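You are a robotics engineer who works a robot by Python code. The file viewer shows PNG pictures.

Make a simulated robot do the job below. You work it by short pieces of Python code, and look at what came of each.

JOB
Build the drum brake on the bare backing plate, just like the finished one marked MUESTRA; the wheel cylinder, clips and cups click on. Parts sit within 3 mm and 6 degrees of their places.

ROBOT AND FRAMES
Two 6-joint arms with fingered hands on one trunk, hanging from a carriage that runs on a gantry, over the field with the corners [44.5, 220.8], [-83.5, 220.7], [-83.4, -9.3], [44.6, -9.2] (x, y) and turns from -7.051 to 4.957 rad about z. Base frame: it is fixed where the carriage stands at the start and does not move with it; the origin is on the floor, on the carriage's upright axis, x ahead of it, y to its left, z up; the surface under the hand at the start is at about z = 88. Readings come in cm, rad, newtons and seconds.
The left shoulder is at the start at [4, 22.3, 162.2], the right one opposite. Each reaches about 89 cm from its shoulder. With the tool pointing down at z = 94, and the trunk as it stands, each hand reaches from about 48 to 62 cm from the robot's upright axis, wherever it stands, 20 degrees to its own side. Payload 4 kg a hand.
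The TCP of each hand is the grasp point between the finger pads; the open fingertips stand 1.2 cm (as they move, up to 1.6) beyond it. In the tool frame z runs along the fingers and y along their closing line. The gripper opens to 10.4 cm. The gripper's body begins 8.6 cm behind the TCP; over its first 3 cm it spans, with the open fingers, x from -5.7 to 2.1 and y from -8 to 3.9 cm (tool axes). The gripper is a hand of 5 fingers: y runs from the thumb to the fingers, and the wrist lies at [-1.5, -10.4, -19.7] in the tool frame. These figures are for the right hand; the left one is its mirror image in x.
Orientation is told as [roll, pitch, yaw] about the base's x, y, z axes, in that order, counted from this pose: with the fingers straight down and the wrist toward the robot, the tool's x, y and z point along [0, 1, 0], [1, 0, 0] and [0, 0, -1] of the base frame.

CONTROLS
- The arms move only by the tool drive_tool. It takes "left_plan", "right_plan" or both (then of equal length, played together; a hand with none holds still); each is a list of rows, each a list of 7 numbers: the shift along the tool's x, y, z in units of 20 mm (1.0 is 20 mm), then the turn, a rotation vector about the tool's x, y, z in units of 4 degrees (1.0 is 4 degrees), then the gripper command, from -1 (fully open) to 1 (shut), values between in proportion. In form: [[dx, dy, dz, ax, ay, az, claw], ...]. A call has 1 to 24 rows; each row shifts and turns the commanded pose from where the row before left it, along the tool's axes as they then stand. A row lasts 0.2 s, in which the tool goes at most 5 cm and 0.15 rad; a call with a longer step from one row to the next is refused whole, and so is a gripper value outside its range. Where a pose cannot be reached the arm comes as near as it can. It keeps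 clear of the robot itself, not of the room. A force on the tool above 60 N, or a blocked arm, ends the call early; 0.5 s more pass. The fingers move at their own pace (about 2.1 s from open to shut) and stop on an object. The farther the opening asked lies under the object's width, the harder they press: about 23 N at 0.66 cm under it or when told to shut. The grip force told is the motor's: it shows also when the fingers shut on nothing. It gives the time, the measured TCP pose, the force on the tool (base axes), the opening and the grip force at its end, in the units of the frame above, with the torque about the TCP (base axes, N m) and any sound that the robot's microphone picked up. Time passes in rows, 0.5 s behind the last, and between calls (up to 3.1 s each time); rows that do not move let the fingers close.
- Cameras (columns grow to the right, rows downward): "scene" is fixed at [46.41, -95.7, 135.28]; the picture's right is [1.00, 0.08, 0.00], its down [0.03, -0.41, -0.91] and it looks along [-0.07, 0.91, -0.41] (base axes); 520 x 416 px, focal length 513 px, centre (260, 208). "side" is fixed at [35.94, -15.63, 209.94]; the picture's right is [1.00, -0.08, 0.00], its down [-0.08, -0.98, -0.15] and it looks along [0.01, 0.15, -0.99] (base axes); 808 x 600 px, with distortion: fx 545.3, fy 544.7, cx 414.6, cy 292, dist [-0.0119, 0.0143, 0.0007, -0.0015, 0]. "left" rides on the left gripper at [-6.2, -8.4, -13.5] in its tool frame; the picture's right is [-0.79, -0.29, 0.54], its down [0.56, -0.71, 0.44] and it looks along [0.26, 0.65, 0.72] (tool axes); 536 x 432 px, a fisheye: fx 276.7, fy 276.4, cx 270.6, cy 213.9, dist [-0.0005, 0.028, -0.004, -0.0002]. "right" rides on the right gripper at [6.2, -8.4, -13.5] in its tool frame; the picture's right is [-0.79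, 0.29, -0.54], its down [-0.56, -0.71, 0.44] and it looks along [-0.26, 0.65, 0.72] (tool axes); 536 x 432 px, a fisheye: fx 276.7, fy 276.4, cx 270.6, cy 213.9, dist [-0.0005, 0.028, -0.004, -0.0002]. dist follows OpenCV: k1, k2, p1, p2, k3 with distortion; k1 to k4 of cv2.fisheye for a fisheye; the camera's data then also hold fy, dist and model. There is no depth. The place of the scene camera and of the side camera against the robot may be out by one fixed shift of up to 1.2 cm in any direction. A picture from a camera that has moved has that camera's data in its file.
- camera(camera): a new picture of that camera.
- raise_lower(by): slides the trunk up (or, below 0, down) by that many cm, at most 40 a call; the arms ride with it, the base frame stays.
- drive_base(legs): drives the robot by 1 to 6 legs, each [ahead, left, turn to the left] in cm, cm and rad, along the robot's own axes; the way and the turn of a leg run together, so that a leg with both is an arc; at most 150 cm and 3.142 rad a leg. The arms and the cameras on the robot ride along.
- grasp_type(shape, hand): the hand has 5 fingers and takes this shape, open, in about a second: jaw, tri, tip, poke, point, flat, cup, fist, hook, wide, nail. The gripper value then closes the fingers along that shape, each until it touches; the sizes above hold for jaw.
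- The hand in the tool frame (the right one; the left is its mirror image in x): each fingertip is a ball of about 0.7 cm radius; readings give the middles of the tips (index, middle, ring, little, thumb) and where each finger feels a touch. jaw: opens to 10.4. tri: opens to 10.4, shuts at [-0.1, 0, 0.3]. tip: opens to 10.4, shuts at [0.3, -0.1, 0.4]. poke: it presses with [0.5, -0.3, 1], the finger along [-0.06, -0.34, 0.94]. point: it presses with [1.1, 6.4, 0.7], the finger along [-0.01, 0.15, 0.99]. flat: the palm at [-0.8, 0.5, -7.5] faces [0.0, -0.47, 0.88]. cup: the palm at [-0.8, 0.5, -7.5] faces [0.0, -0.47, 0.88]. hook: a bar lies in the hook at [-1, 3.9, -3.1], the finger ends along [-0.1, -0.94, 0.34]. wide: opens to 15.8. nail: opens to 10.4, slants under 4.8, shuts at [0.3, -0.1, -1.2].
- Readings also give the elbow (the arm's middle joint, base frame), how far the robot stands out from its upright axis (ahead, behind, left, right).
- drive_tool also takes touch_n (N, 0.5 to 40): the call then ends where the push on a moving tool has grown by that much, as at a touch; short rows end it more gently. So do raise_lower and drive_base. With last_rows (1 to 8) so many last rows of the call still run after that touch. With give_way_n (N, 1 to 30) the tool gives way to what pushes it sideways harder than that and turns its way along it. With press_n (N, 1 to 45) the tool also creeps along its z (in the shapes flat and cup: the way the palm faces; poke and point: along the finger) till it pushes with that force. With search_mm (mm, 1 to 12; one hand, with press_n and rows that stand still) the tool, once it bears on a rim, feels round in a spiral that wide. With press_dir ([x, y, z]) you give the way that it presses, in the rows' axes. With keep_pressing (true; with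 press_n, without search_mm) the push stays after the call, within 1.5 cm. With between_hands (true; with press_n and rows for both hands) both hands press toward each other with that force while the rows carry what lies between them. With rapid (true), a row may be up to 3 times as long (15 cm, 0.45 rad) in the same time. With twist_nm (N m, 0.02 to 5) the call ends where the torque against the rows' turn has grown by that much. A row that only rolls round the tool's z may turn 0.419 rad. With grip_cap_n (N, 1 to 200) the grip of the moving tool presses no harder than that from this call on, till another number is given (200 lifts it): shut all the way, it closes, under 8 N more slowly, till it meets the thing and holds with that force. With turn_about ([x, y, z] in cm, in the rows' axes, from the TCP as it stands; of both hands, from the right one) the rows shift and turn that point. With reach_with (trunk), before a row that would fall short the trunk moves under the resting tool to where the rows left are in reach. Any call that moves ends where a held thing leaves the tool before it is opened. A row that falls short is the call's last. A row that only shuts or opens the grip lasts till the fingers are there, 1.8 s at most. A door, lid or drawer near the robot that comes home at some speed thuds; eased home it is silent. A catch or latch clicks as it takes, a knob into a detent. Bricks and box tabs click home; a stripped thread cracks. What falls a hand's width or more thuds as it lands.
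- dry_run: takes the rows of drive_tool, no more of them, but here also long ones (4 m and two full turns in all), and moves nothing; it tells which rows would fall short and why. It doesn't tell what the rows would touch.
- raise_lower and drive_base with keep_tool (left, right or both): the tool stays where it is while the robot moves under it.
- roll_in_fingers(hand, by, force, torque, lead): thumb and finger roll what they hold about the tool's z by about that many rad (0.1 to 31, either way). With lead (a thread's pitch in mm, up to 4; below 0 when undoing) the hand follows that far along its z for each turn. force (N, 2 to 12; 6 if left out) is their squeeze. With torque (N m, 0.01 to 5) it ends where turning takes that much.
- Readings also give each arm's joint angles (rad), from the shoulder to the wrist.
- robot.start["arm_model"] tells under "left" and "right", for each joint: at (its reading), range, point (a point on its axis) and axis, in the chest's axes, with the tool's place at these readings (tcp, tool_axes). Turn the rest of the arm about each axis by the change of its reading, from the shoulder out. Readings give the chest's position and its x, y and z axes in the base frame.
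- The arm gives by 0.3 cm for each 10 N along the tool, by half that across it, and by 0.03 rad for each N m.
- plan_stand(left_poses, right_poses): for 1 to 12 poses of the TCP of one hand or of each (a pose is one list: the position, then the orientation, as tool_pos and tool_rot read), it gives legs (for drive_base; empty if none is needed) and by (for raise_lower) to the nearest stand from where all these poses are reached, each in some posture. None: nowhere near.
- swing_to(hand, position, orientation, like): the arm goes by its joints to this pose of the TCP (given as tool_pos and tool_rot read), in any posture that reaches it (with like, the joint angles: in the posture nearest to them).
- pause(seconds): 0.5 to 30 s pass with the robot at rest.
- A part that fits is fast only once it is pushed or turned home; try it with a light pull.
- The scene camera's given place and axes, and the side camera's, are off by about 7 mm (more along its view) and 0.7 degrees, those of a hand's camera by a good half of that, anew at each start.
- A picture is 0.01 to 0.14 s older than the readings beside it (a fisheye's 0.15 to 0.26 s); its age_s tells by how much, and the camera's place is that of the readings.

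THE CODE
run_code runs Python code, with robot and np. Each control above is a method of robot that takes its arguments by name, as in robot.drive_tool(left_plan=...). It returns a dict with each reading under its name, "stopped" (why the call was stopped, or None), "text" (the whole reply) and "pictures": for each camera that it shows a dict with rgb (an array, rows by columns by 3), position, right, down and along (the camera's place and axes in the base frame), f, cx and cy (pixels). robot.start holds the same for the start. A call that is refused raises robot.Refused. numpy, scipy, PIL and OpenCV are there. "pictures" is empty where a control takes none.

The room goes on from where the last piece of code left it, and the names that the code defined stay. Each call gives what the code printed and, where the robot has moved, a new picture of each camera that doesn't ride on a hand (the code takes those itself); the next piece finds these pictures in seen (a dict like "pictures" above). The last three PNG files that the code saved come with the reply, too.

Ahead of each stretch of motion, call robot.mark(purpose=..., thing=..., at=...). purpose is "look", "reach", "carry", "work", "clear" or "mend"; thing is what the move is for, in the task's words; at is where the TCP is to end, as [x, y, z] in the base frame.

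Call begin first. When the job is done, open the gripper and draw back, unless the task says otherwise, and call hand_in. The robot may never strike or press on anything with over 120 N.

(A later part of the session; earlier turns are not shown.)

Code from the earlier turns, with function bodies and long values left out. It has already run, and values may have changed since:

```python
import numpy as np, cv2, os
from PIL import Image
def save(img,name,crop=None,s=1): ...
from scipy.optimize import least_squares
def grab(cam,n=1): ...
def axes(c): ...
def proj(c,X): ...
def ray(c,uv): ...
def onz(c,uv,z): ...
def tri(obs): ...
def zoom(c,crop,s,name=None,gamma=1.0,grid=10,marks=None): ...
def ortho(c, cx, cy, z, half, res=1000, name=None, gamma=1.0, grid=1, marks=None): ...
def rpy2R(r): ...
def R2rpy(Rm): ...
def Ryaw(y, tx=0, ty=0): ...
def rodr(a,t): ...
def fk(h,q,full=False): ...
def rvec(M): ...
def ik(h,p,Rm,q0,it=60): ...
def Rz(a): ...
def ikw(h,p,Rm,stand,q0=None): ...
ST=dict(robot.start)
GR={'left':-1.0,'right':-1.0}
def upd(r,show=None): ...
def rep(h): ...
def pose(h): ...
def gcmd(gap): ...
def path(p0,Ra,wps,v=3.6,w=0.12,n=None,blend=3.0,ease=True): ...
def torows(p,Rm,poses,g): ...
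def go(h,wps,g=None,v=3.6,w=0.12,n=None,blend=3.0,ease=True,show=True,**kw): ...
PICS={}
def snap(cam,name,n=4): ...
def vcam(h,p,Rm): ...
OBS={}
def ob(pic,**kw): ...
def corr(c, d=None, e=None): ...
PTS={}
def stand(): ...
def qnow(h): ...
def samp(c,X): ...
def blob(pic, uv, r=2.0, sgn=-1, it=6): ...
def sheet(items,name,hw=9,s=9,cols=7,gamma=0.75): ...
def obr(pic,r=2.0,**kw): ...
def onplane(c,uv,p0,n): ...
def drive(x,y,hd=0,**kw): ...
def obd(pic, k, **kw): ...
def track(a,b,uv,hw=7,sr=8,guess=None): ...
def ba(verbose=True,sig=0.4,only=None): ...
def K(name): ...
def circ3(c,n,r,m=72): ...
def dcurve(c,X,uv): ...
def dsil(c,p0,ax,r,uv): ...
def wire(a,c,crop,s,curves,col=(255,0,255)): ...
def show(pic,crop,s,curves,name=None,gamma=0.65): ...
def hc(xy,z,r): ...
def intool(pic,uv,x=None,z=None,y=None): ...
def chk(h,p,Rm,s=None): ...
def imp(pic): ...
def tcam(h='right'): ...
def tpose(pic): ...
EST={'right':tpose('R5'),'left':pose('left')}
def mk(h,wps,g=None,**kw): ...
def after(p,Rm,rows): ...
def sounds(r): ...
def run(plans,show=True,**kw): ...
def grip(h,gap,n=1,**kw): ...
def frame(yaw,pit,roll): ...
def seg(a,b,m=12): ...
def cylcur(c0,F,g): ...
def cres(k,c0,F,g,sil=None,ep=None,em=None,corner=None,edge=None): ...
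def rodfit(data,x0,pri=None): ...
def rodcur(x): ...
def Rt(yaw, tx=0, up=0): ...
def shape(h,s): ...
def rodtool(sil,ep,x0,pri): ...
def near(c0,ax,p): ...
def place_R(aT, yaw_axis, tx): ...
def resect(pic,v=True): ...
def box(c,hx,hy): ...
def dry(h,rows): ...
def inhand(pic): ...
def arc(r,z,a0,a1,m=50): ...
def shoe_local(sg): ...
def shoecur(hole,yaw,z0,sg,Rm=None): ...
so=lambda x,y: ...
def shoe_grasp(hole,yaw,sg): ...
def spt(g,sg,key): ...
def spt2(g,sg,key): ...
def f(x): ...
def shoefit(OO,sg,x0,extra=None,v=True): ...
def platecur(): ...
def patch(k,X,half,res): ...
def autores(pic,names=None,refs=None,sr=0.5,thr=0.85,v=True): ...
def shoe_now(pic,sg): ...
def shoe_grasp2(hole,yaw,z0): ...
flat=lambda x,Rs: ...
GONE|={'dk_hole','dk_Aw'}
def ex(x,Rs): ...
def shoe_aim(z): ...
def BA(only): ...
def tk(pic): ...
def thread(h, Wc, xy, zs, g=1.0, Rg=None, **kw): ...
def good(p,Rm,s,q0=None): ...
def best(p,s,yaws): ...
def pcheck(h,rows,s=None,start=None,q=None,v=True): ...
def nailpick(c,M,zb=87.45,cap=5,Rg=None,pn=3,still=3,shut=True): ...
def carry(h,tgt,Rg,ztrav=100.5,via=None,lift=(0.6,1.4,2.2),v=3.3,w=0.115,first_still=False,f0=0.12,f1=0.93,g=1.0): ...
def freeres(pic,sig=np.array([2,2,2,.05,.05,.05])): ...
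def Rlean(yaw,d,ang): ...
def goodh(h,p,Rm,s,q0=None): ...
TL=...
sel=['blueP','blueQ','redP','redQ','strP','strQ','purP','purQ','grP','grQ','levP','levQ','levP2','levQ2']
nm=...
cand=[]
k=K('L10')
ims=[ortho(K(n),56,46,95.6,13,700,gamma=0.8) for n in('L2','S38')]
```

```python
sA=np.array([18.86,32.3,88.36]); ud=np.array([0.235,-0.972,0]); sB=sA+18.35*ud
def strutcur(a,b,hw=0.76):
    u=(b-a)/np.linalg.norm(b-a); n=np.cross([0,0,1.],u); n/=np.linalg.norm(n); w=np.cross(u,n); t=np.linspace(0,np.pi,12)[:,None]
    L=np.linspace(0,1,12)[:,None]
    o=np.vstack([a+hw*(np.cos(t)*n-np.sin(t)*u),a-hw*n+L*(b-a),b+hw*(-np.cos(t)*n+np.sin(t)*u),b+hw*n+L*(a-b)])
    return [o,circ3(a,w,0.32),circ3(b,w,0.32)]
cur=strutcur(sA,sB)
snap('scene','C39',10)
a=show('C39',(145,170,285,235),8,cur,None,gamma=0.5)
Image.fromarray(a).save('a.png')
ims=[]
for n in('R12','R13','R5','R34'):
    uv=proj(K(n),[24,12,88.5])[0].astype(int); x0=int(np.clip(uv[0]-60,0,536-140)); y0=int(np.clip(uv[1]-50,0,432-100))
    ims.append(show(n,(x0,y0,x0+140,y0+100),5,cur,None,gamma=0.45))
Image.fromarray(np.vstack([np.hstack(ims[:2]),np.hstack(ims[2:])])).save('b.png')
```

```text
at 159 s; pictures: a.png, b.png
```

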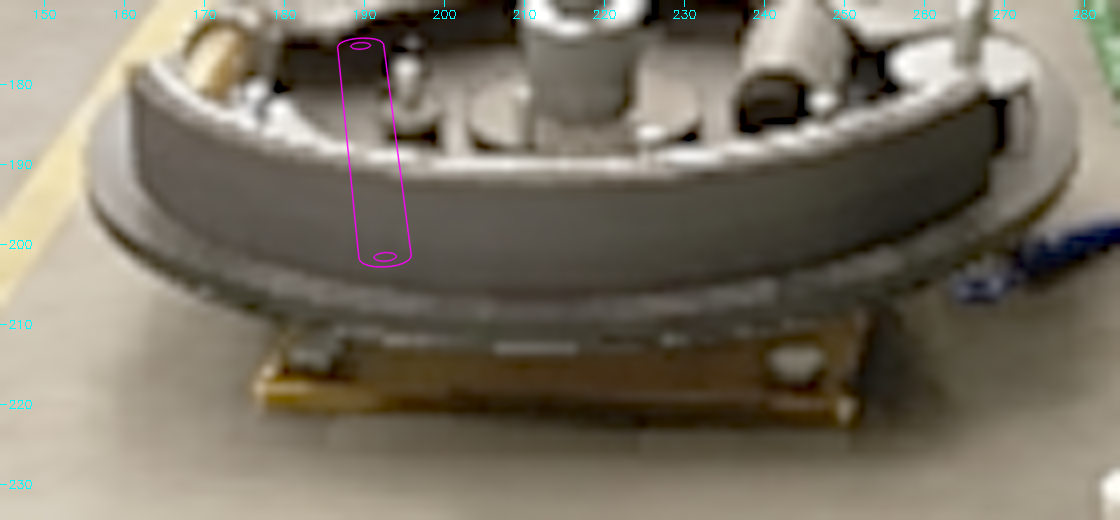

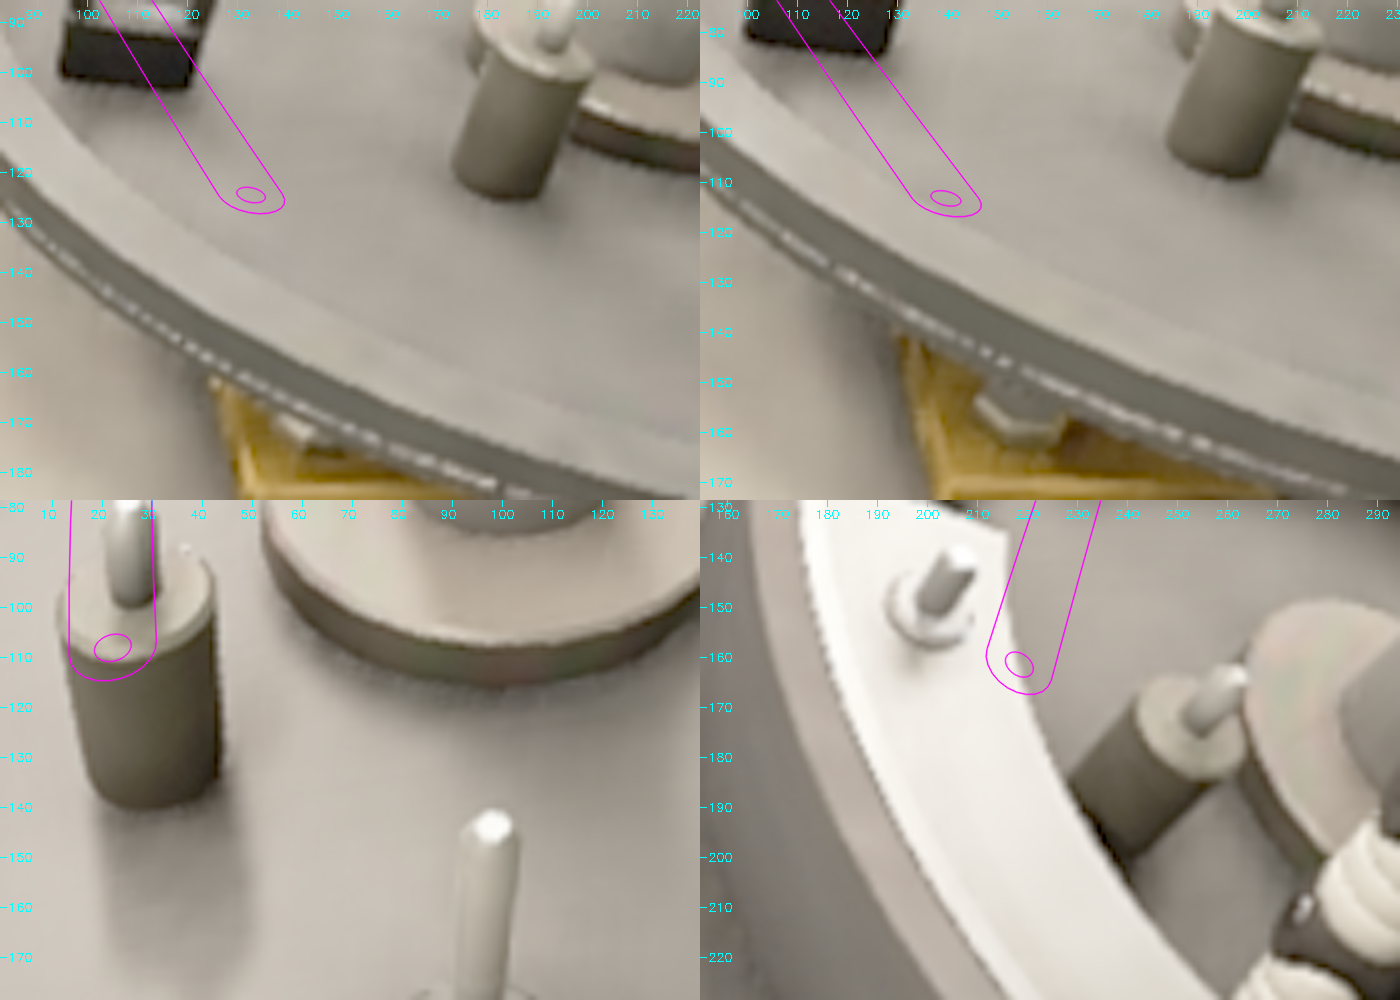

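```python
def settle(rows,n=1): return rows+[[0,0,0,0,0,0,rows[-1][6]]]*n
EST['left']=tpose('L10'); p,Rm=EST['left']
G=np.array([18.86+0.213*5.8,32.3-0.977*5.8,0]); Rg=Rlean(16,102.3,4); ML=np.array([-0.42,-0.13,-0.5])
tgt=G+[0,0,91.3]-Rg@ML; print(tgt)
ps=path(p,Rm,[(np.r_[tgt[:2]+[-1.0,1.5],102],Rlean(8,102.3,4)),(tgt,Rg)],v=3.4,blend=4)
g=np.clip(np.linspace(10.4,0,len(ps)),2.9,10.4); rows=settle(torows(p,Rm,ps,[gcmd(x) for x in g]),2)
if pcheck('left',rows) and dry('left',rows):
    robot.mark(purpose='reach',thing='white strut',at=tgt.round(2).tolist())
    run({'left':rows}); print(ST['left_fingertips'])
    snap('left','L11',6); k=K('L11')
    show('L11',(0,0,536,432),2,cur+platecur(),'a.png')
    nm=['spindle','anchor','pinL','post','rd_top','rd_strut','rd_low','dk_top','levA','strA','lugoL','lugiL','redBig','redSm','grA','grB','purple','s_cupR']
    sheet([('L11',n,proj(k,PTS[n])[0]) for n in nm],'b.png',hw=10,cols=6)
```

```text
[20.11224831 27.03786764 90.77139612]
ik ok True n 16 min margin 0.06  min q2 0.07  min|q5| 0.66  min elbow 1.60  max step 0.17
  > right_mean force: [0.2, 0.23, 0.04]
  > left joints allow a turn about the tool's z of: [0.698, -1.745]
left t 162.2 pos [19.99, 27.08, 90.71] rpy [-4.1  0.4 16.2] F [-0.7, 0.4, -0.8] gap 2.89 grip 0.1 q [-0.84  0.07  0.    1.6  -0.94 -0.65  1.94]
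   read - aim [-0.12  0.04 -0.06 -0.17  0.1   0.17] T [-0.04, 0.0, 0.03]
[[-0.82, 2.11, -1.21], [0.96, -0.44, -4.71], [2.65, -0.68, -5.47], [4.19, -1.01, -6.29], [-0.08, -2.21, -1.32]]
at 162 s; pictures: scene, side, a.png, b.png
```

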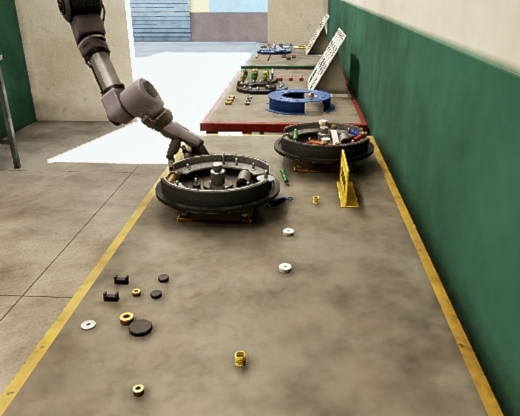

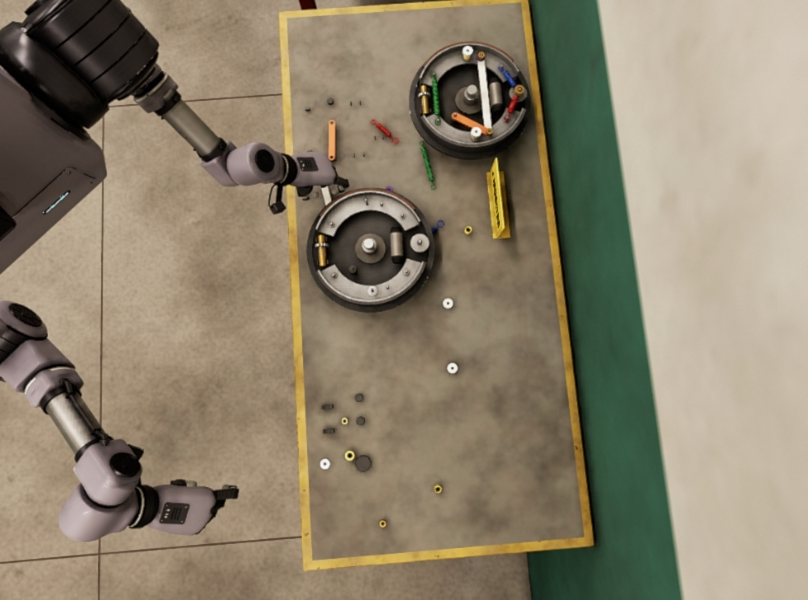

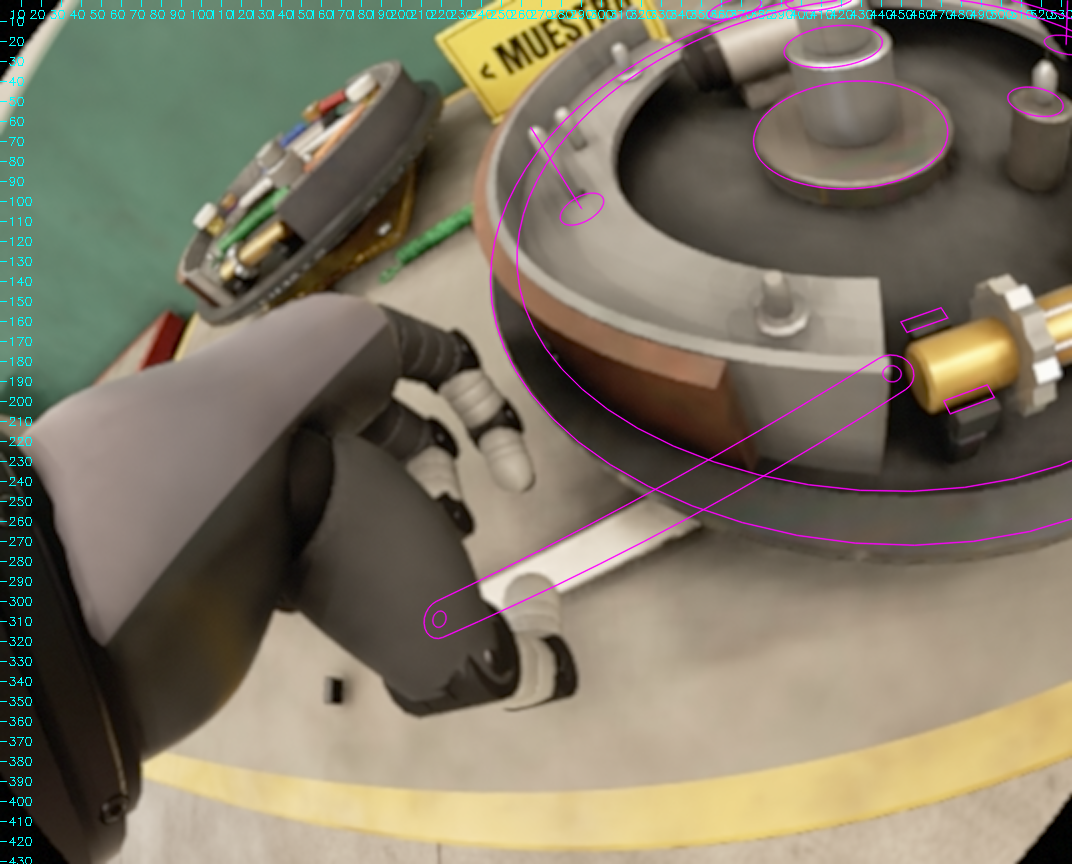

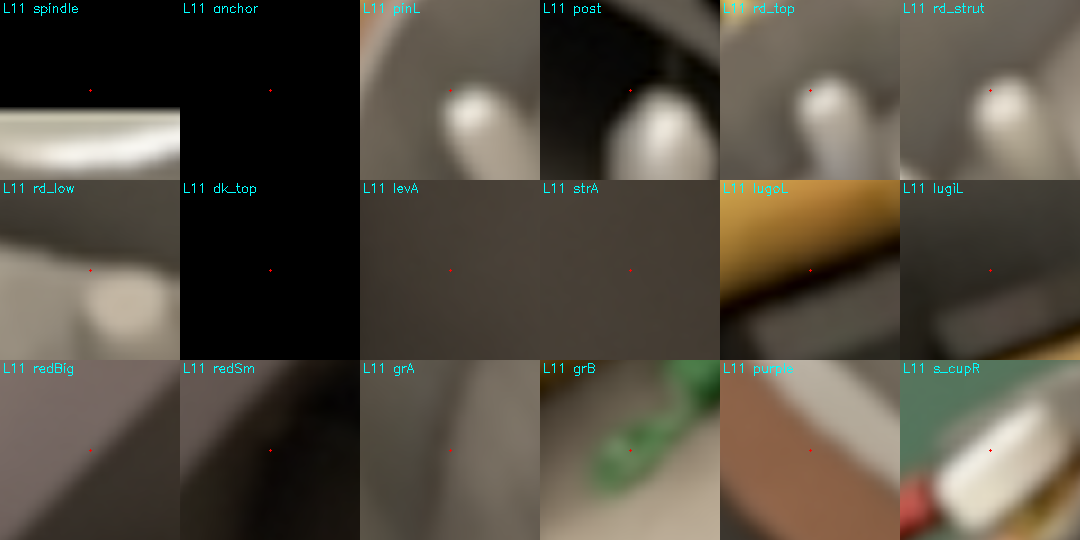

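```python
k=K('L11')
obd('L11',k,pinL=(21,15),post=(33,20),rd_top=(16,6),rd_strut=(14,8),rd_low=(35,25),lugoL=(22,40),lugiL=(24,44),grB=(-4,8))
OBS['lugoL'].pop('L11'); OBS['lugiL'].pop('L11')
BA(['L10','L11','L0','L1','L2','left','pinL','rd_strut','rd_low','dk_strut','post','anchor','rd_top','dk_top','dk_low','pinR'])
def fing(pic,crop,s=6,name=None):
    t=tk(pic); tips=PICS[pic]['tips']; cur=[]
    for i in(0,4):
        d=tips[i]-t['position']; cur.append(circ3(tips[i],d/np.linalg.norm(d),0.7))
    return show(t,crop,s,cur,name,gamma=0.8)
a=fing('L11',(200,190,320,340)); b=fing('R42',(220,190,340,340)); c=fing('R41',(220,190,340,340))
Image.fromarray(np.hstack([a,b,c])).save('a.png')
print(tcam('left')['position'],tcam('right')['position'])
```

```text
left [ 0.3  -0.23 -0.14] [ 0.08  0.56 -0.04] +- [0.07 0.07 0.07]
right [-0.13 -0.04 -0.11] [-0.28  0.05  0.3 ] +- [0.04 0.04 0.05]
L0 [-0.01  0.14  0.02] [-0.1 -0.   0.1]
L1 [ 0.06 -0.01 -0.04] [-0.06  0.05 -0.12]
L10 [ 0.01 -0.11  0.04] [ 0.01 -0.01  0.01]
L11 [-0.07 -0.01  0.02] [ 0.05 -0.01 -0.03]
L2 [ 0.02 -0.01 -0.05] [0.11 0.03 0.03]
anchor     [40.32 12.72 97.16] [0.03 0.03 0.07] S0:0.1 C0:0.3 L0:0.7 R2:0.4 R4:0.2 R3:0.4 R5:0.6 R7:0.3 R8:0.9 R12:0.6 R14:0.1 R15:0.3 R17:0.5 R36:0.3 R38:0.4 R39:0.1 R41:0.0 L10:0.4
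pinL       [29.53 22.41 97.97] [0.03 0.03 0.07] S0:0.4 C0:0.4 L0:0.1 R4:0.1 R7:0.3 R8:0.2 R12:0.2 R14:0.0 R15:0.1 R17:0.4 R25:0.2 R32:0.1 R35:0.3 R45:0.4 L10:0.3 L11:0.3
pinR       [29.55  2.98 97.97] [0.03 0.03 0.07] S0:0.2 C0:0.3 R2:0.2 R4:0.4 R3:0.1 R5:0.3 R7:0.2 R8:0.3 R12:0.2 R35:0.7 L10:0.1
post       [25.55  8.07 96.68] [0.03 0.03 0.07] S0:1.2 C0:0.3 R2:0.2 R4:0.4 R3:0.0 R5:0.1 R12:0.3 R14:0.1 R35:0.3 R39:0.2 R40:0.1 R41:0.1 L10:0.3 L11:0.2
rd_low     [21.62 18.17 96.41] [0.03 0.03 0.08] R35:0.2 R28:0.4 R27:0.4 S35:0.1 C35:0.3 L10:0.3 L11:0.2
rd_strut   [32.75 21.79 96.78] [0.03 0.04 0.07] R35:0.3 S35:0.1 C35:0.1 R36:0.3 R39:0.3 R40:0.3 R41:0.2 R45:0.3 R46:0.2 L10:0.2 L11:0.2
dk_low     [21.63  6.98 96.39] [0.03 0.03 0.09] R35:0.1 S35:0.3 R39:0.1 L10:0.3
dk_strut   [32.76  3.48 96.72] [0.03 0.03 0.07] R35:0.2 C35:0.2 R36:0.0 R39:0.3 L10:0.2
rd_top     [37.01 18.86 96.65] [0.03 0.03 0.07] R28:0.4 R27:0.1 S35:0.3 C35:0.1 R36:0.1 R39:0.4 R40:0.1 R41:0.1 R45:0.4 R46:0.1 L10:0.1 L11:0.3
dk_top     [37.02  6.45 96.62] [0.03 0.03 0.07] S35:0.4 C35:0.5 R36:0.2 R39:0.2 R40:0.5 R41:0.3 R45:0.6 R46:0.1 L10:0.3
[ -6.55889315  -8.35521527 -13.59444305] [  6.31048243  -8.4248464  -13.5760432 ]
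at 162 s; pictures: none, as the robot has not moved
```

```python
print(type(a),np.shape(a))
a=fing('L11',(200,190,320,340),5); b=fing('R42',(220,190,340,340),5); c=fing('R41',(220,190,340,340),5)
Image.fromarray(np.hstack([a,b,c])).save('f.png')
ims=[ortho(K(n),20,26,88.8,5,500,gamma=1.0) for n in('L0','R15','L11','R17','R27','S37')]
Image.fromarray(np.vstack([np.hstack(ims[:3]),np.hstack(ims[3:])])).save('g.png')
print(PTS['strA'])
```

```text
<class 'numpy.ndarray'> (900, 720, 3)
[18.82430119 32.33672567 88.37751411]
at 162 s; pictures: f.png, g.png
```

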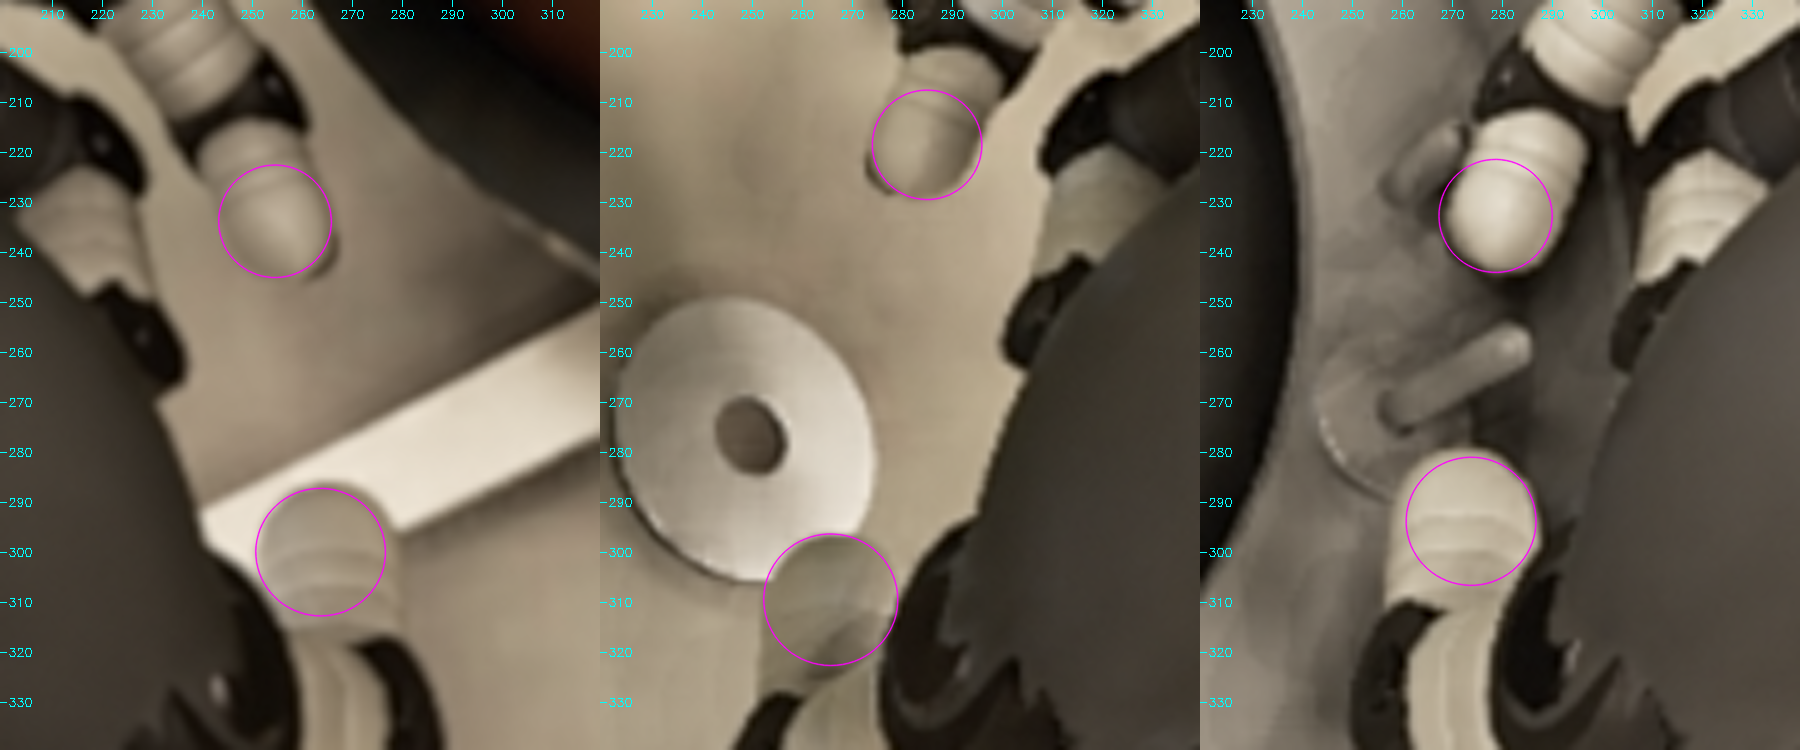

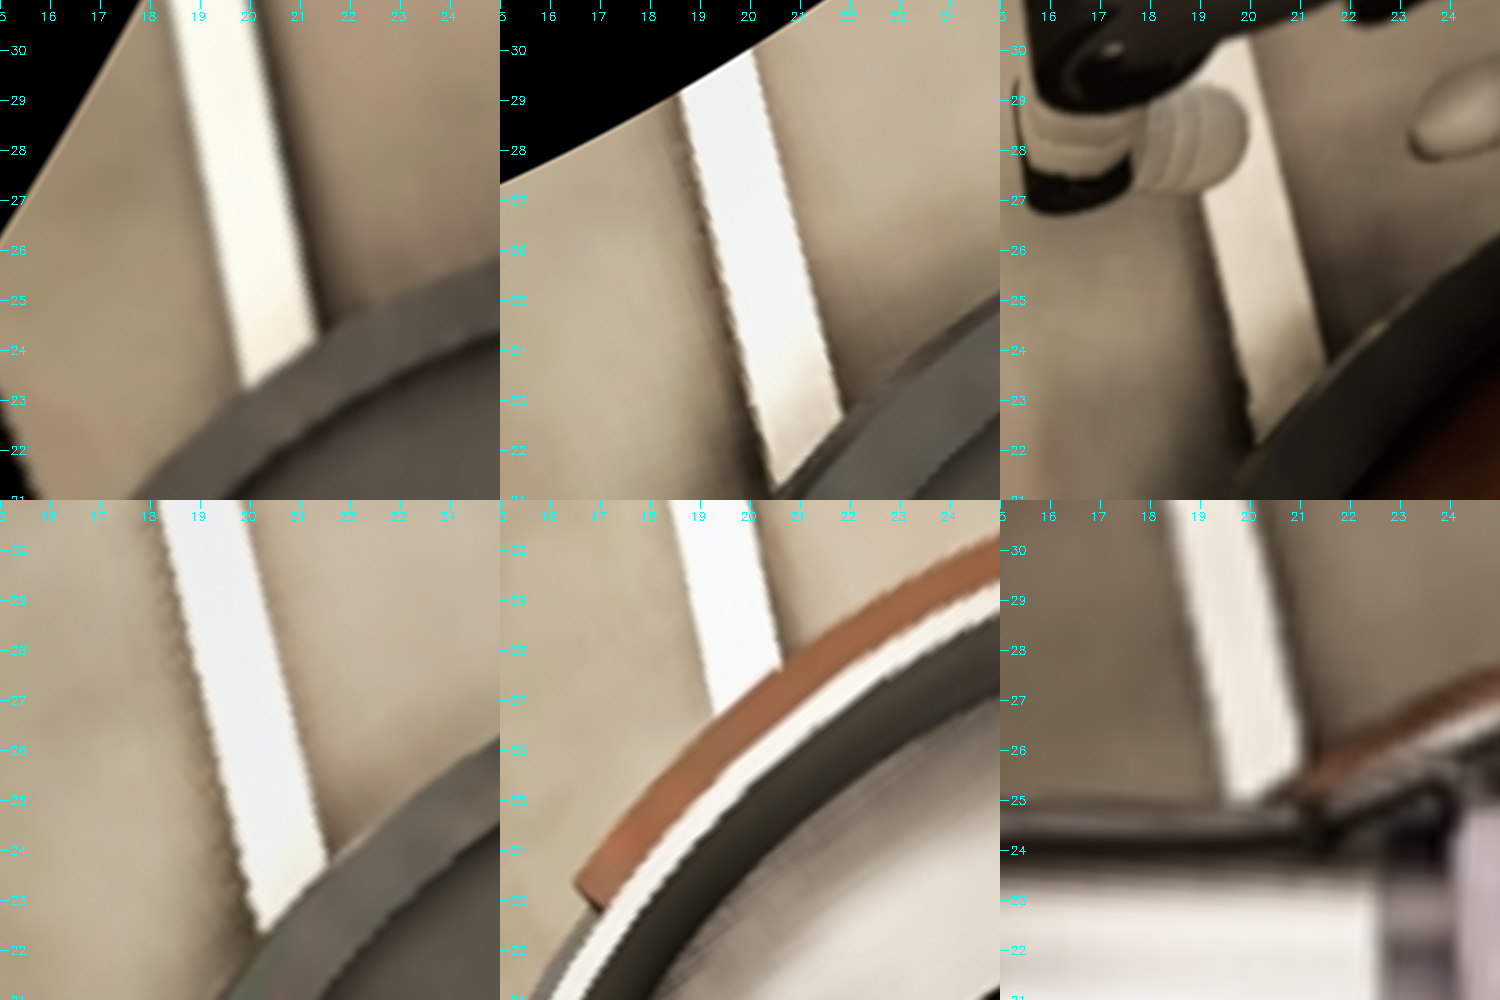

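```python
def prof(k,P):
    uv=proj(k,P).astype(np.float32); return cv2.remap(k['rgbf'].astype(np.float32),uv[None,:,0],uv[None,:,1],cv2.INTER_CUBIC)[0]
E=[]
for n,(y0,y1) in dict(L0=(25,31),R15=(23,28.5),L11=(24,26.6),R17=(24,31),R27=(28,31.3),R16=(23,28),R28=(28.5,31),S38=(27,30)).items():
    k=K(n)
    for y in np.arange(y0,y1,0.4):
        xc=18.85+0.215*(32.3-y); xs=np.arange(-1.3,1.3,0.02); z=88.37+0.07*(32.3-y)
        P=np.stack([xc+xs,np.full(len(xs),y),np.full(len(xs),z)],1); v=prof(k,P).mean(1); g=np.gradient(cv2.GaussianBlur(v[None],(0,0),2)[0])
        i=np.argmax(g[:60]); j=70+np.argmin(g[70:])
        if g[i]>1.5 and g[j]<-1.5: E.append((n,proj(k,P[i])[0],proj(k,P[j])[0]))
def f(x,rep=False):
    r=[]
    for n,a,b in E:
        k=K(n); o=[]
        for uv in(a,b):
            X=onz(k,uv,88.7)
            for _ in range(3): X=onz(k,uv,x[2]+x[3]*(32.3-X[1]))
            o.append(X[0]-x[0]-x[1]*(32.3-X[1]))
        r.append((o[0]+o[1])/2)
        if rep: W_.setdefault(n,[]).append(((o[0]+o[1])/2,(o[1]-o[0])*.977))
    return np.r_[np.array(r)/0.08,(x[2]-88.36)/0.05]
s=least_squares(f,[18.85,.215,88.37,.07],loss='soft_l1'); print(s.x); W_={}; f(s.x,True)
for n in W_: print(n,len(W_[n]),np.mean(W_[n],0).round(2))
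print(tpose('L11')[0],pose('left')[0])
```

```text
[1.88840761e+01 2.05393804e-01 8.83632099e+01 6.80744989e-02]
L0 15 [-0.02  1.57]
R15 14 [0.01 1.66]
L11 7 [-0.03  1.65]
R17 18 [-0.01  1.64]
R27 9 [0.02 1.54]
R16 13 [0.01 1.65]
R28 7 [0.   1.56]
S38 8 [0.03 1.56]
[20.00762222 27.11234224 90.71318613] [19.99 27.08 90.71]
at 162 s; pictures: none, as the robot has not moved
```

```python
EST['left']=tpose('L11'); p,Rm=EST['left']
Rg=Rlean(15.5,101.6,3.8); ML=np.array([-0.42,-0.22,-0.46]); tgt=np.array([20.04,26.65,88.31])-Rg@ML; print(tgt,tgt-p)
robot.mark(purpose='reach',thing='white strut',at=tgt.round(2).tolist())
rows=settle(mk('left',[(np.r_[tgt[:2],p[2]-1],Rg),(tgt,Rg)],v=0.7,blend=0.5),1)
r=run({'left':rows},touch_n=3)
snap('left','L12',6); autores('L12'); print(tpose('L12')[0])
sA=np.array([18.884,32.3,88.36]); ud=np.array([0.2054,-1,0.068]); ud/=np.linalg.norm(ud); sB=sA+18.33*ud; cur=strutcur(sA,sB)
a=show('L12',(190,170,350,340),5,cur,None,gamma=0.8); Image.fromarray(a).save('a.png')
p,Rm=tpose('L12'); print('G in tool',Rm.T@(np.array([20.04,26.65,88.745])-p))
```

```text
[20.1460805  27.08271925 87.82224906] [ 0.13845828 -0.02962298 -2.89093707]
  > left joints allow a turn about the tool's z of: [0.698, -1.92]
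left t 164.1 pos [20.13, 26.98, 87.96] rpy [-4.1  0.5 15.6] F [-0.2, 0.5, -0.8] gap 2.91 grip 0.0 q [-0.78  0.07  0.    1.47 -1.02 -0.6   2.03]
   read - aim [-0.02 -0.1   0.14 -0.38  0.1   0.1 ] T [0.01, -0.02, 0.0]
L12 [0.06 0.03 0.01] [-0.02  0.06  0.04] {'pinL': 0.3, 'rd_strut': 0.5}
[20.05261112 26.97583995 88.00966008]
G in tool [-0.36090413 -0.10478011 -0.71121365]
at 164 s; pictures: scene, side, a.png
```

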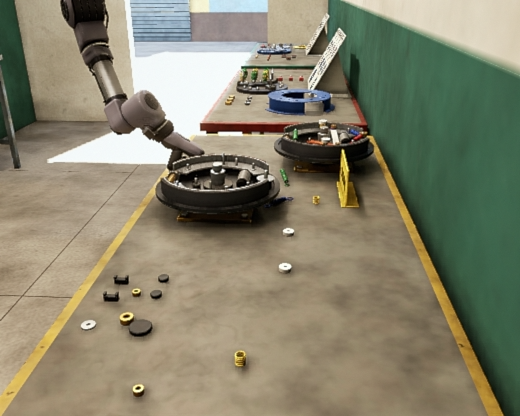

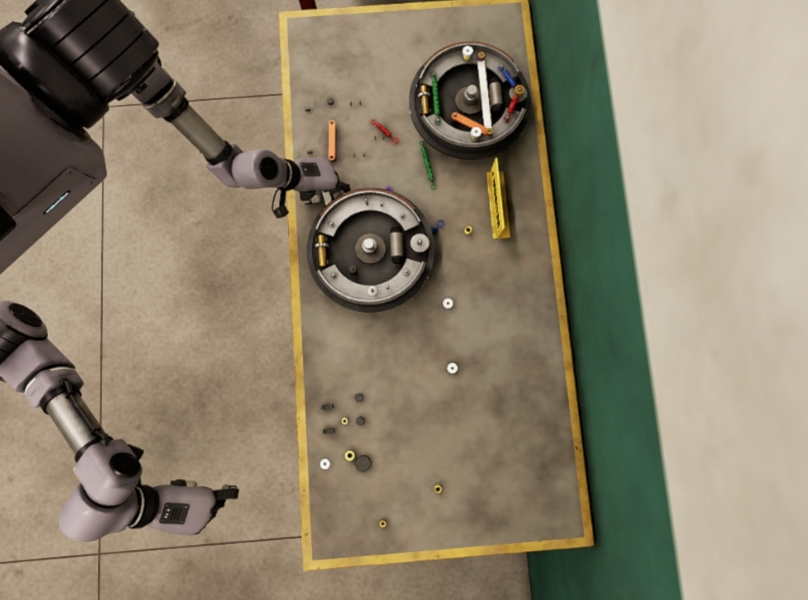

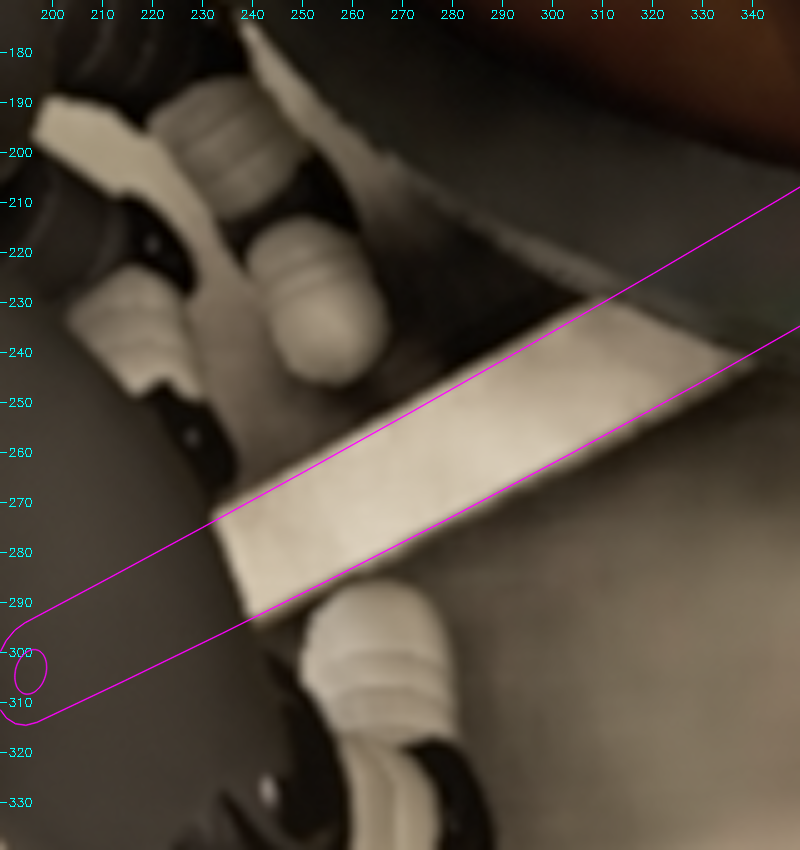

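```python
g0=GR['left']
r=run({'left':[[0,0.05,0.125,0,0,0,g0],[0,0,0,0,0,0,g0],[0,0,0,0,0,0,1.0]]},grip_cap_n=6)
print(ST['left_fingertips'])
upd(robot.pause(seconds=0.5)); rep('left'); print(ST.get('left_touch'),ST.get('left_mean force'))
snap('left','L13',6); autores('L13'); print(tpose('L13')[0])
a=show('L13',(190,170,350,340),5,cur,None,gamma=0.8); Image.fromarray(a).save('a.png')
```

```text
> right_mean force: [0.05, 0.09, -0.12]
  > left joints allow a turn about the tool's z of: [0.698, -1.92]
left t 166.3 pos [20.16, 26.97, 87.9] rpy [-3.6  0.3 15.8] F [0.2, -0.1, 1.6] gap 0.9 grip 5.5 q [-0.78  0.07  0.    1.46 -1.01 -0.61  2.02]
   read - aim [-0.09 -0.12  0.33  0.17  0.08  0.26] T [0.0, 0.01, 0.05]
[[-0.73, 0.88, -1.22], [1.02, -0.44, -5.21], [2.59, -0.75, -6.0], [4.24, -0.86, -6.68], [-0.11, -1.58, -1.35]]
left t 166.8 pos [20.14, 26.99, 87.89] rpy [-3.6  0.3 15.8] F [-0.2, -0.9, 1.9] gap 0.92 grip 6.0 q [-0.78  0.07  0.    1.46 -1.01 -0.61  2.02]
[[-0.64, 0.39, -1.02], None, None, None, [-0.03, -0.99, -0.86]] [-0.34, -0.24, 2.26]
L13 [0.02 0.02 0.01] [-0.05  0.09  0.01] {'pinL': 0.2, 'grB': 0.3, 'rd_strut': 0.2}
[20.2247741  27.05192951 87.79888789]
at 167 s; pictures: scene, side, a.png
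```

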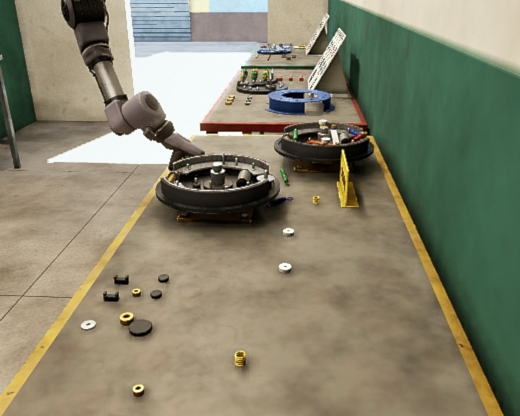

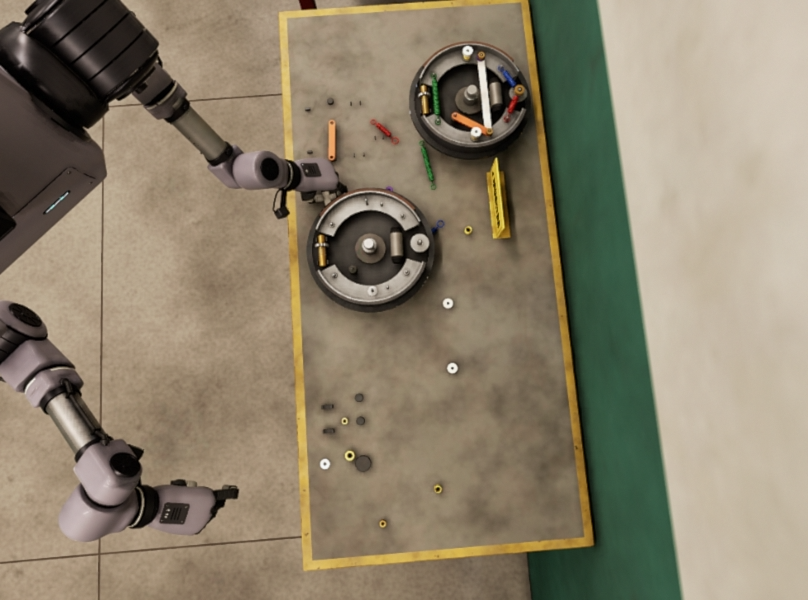

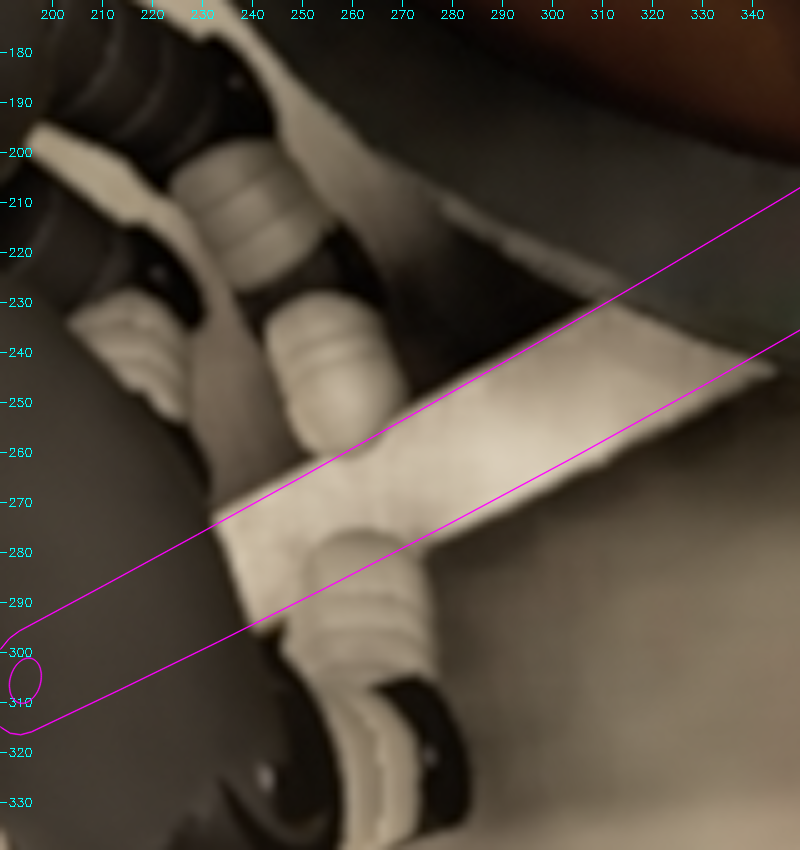

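```python
EST['left']=(tpose('L13')[0]-[0,0,0.05],Rg); p,Rm=EST['left']
robot.mark(purpose='carry',thing='white strut',at=(p+[0,0,1.2]).round(2).tolist())
rows=settle(torows(p,Rm,[(p+[0,0,z],Rm) for z in(0.1,0.3,0.6,0.95,1.2)],1.0),2)
r=run({'left':rows},grip_cap_n=14)
print(ST['left_fingertips'])
snap('left','L14',6); autores('L14'); print(tpose('L14')[0])
dz=tpose('L14')[0]-tpose('L13')[0]
a=show('L14',(190,170,370,340),5,strutcur(sA+dz,sB+dz,0.82),None,gamma=0.8); Image.fromarray(a).save('a.png')
GONE.add('strA')
```

```text
> right_mean force: [-0.23, -0.04, -0.03]
  > left joints allow a turn about the tool's z of: [0.698, -1.745]
left t 168.3 pos [20.09, 27.0, 88.87] rpy [-3.6  0.3 15.8] F [0.7, 0.0, -1.6] gap 0.46 grip 14.0 q [-0.8   0.07  0.    1.51 -0.98 -0.63  1.99]
   read - aim [-0.13 -0.05 -0.08  0.15  0.13  0.26] T [0.06, -0.02, 0.03]
[[-0.58, 0.57, -1.35], [0.99, -0.31, -5.9], [2.71, -0.42, -6.61], [4.29, -0.69, -7.15], [0.09, -1.52, -1.21]]
L14 [-0.04 -0.01 -0.01] [ 0.03 -0.03 -0.03] {'pinL': 0.1, 'rd_strut': 0.2}
[20.08203826 27.10643153 88.80247802]
at 168 s; pictures: scene, side, a.png
```

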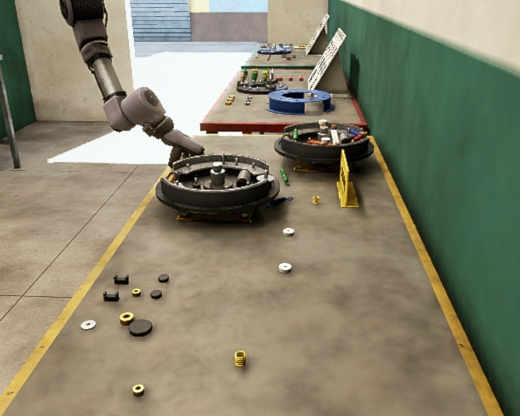

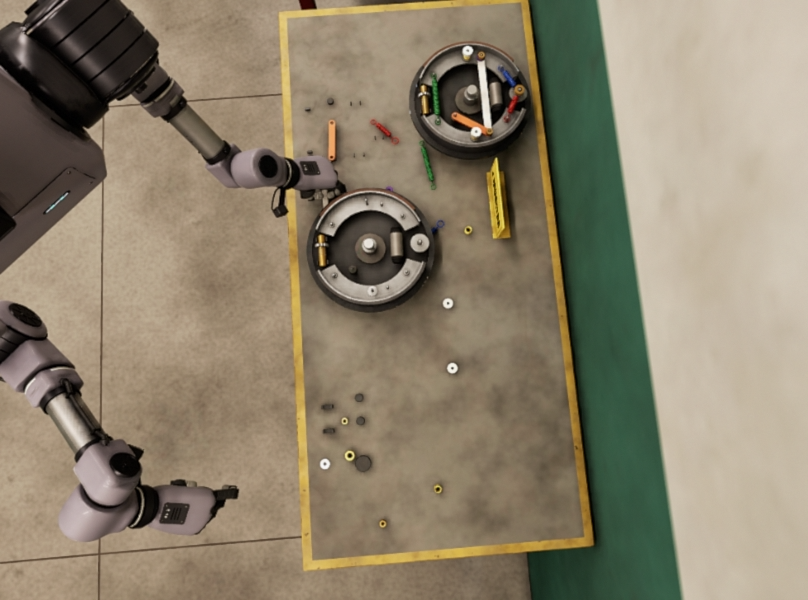

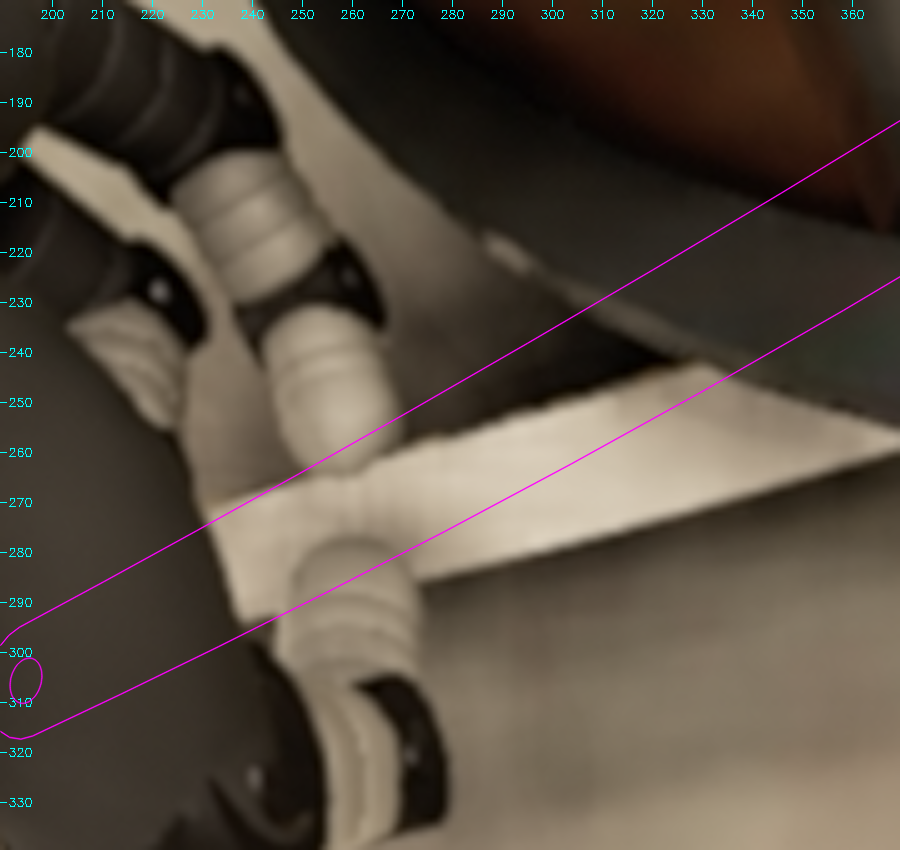

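```python
print(ST['left_touch'],ST['left_mean force'],ST['left_ft_torque'])
snap('scene','C40',10); snap('side','S39',6)
a=zoom(PICS['C40'],(135,140,235,235),8,None,gamma=0.5); b=zoom(PICS['S39'],(285,150,380,245),8,None,gamma=0.7)
Image.fromarray(np.hstack([a,b])).save('a.png')
ortho(K('L14'),20,24,89.4,6,800,'b.png',gamma=0.7)
```

```text
[[-0.47, 0.21, -1.09], None, None, None, [-0.21, -1.1, -0.39]] [-0.13, 0.25, -1.05] [0.06, -0.02, 0.03]
at 168 s; pictures: a.png, b.png
```

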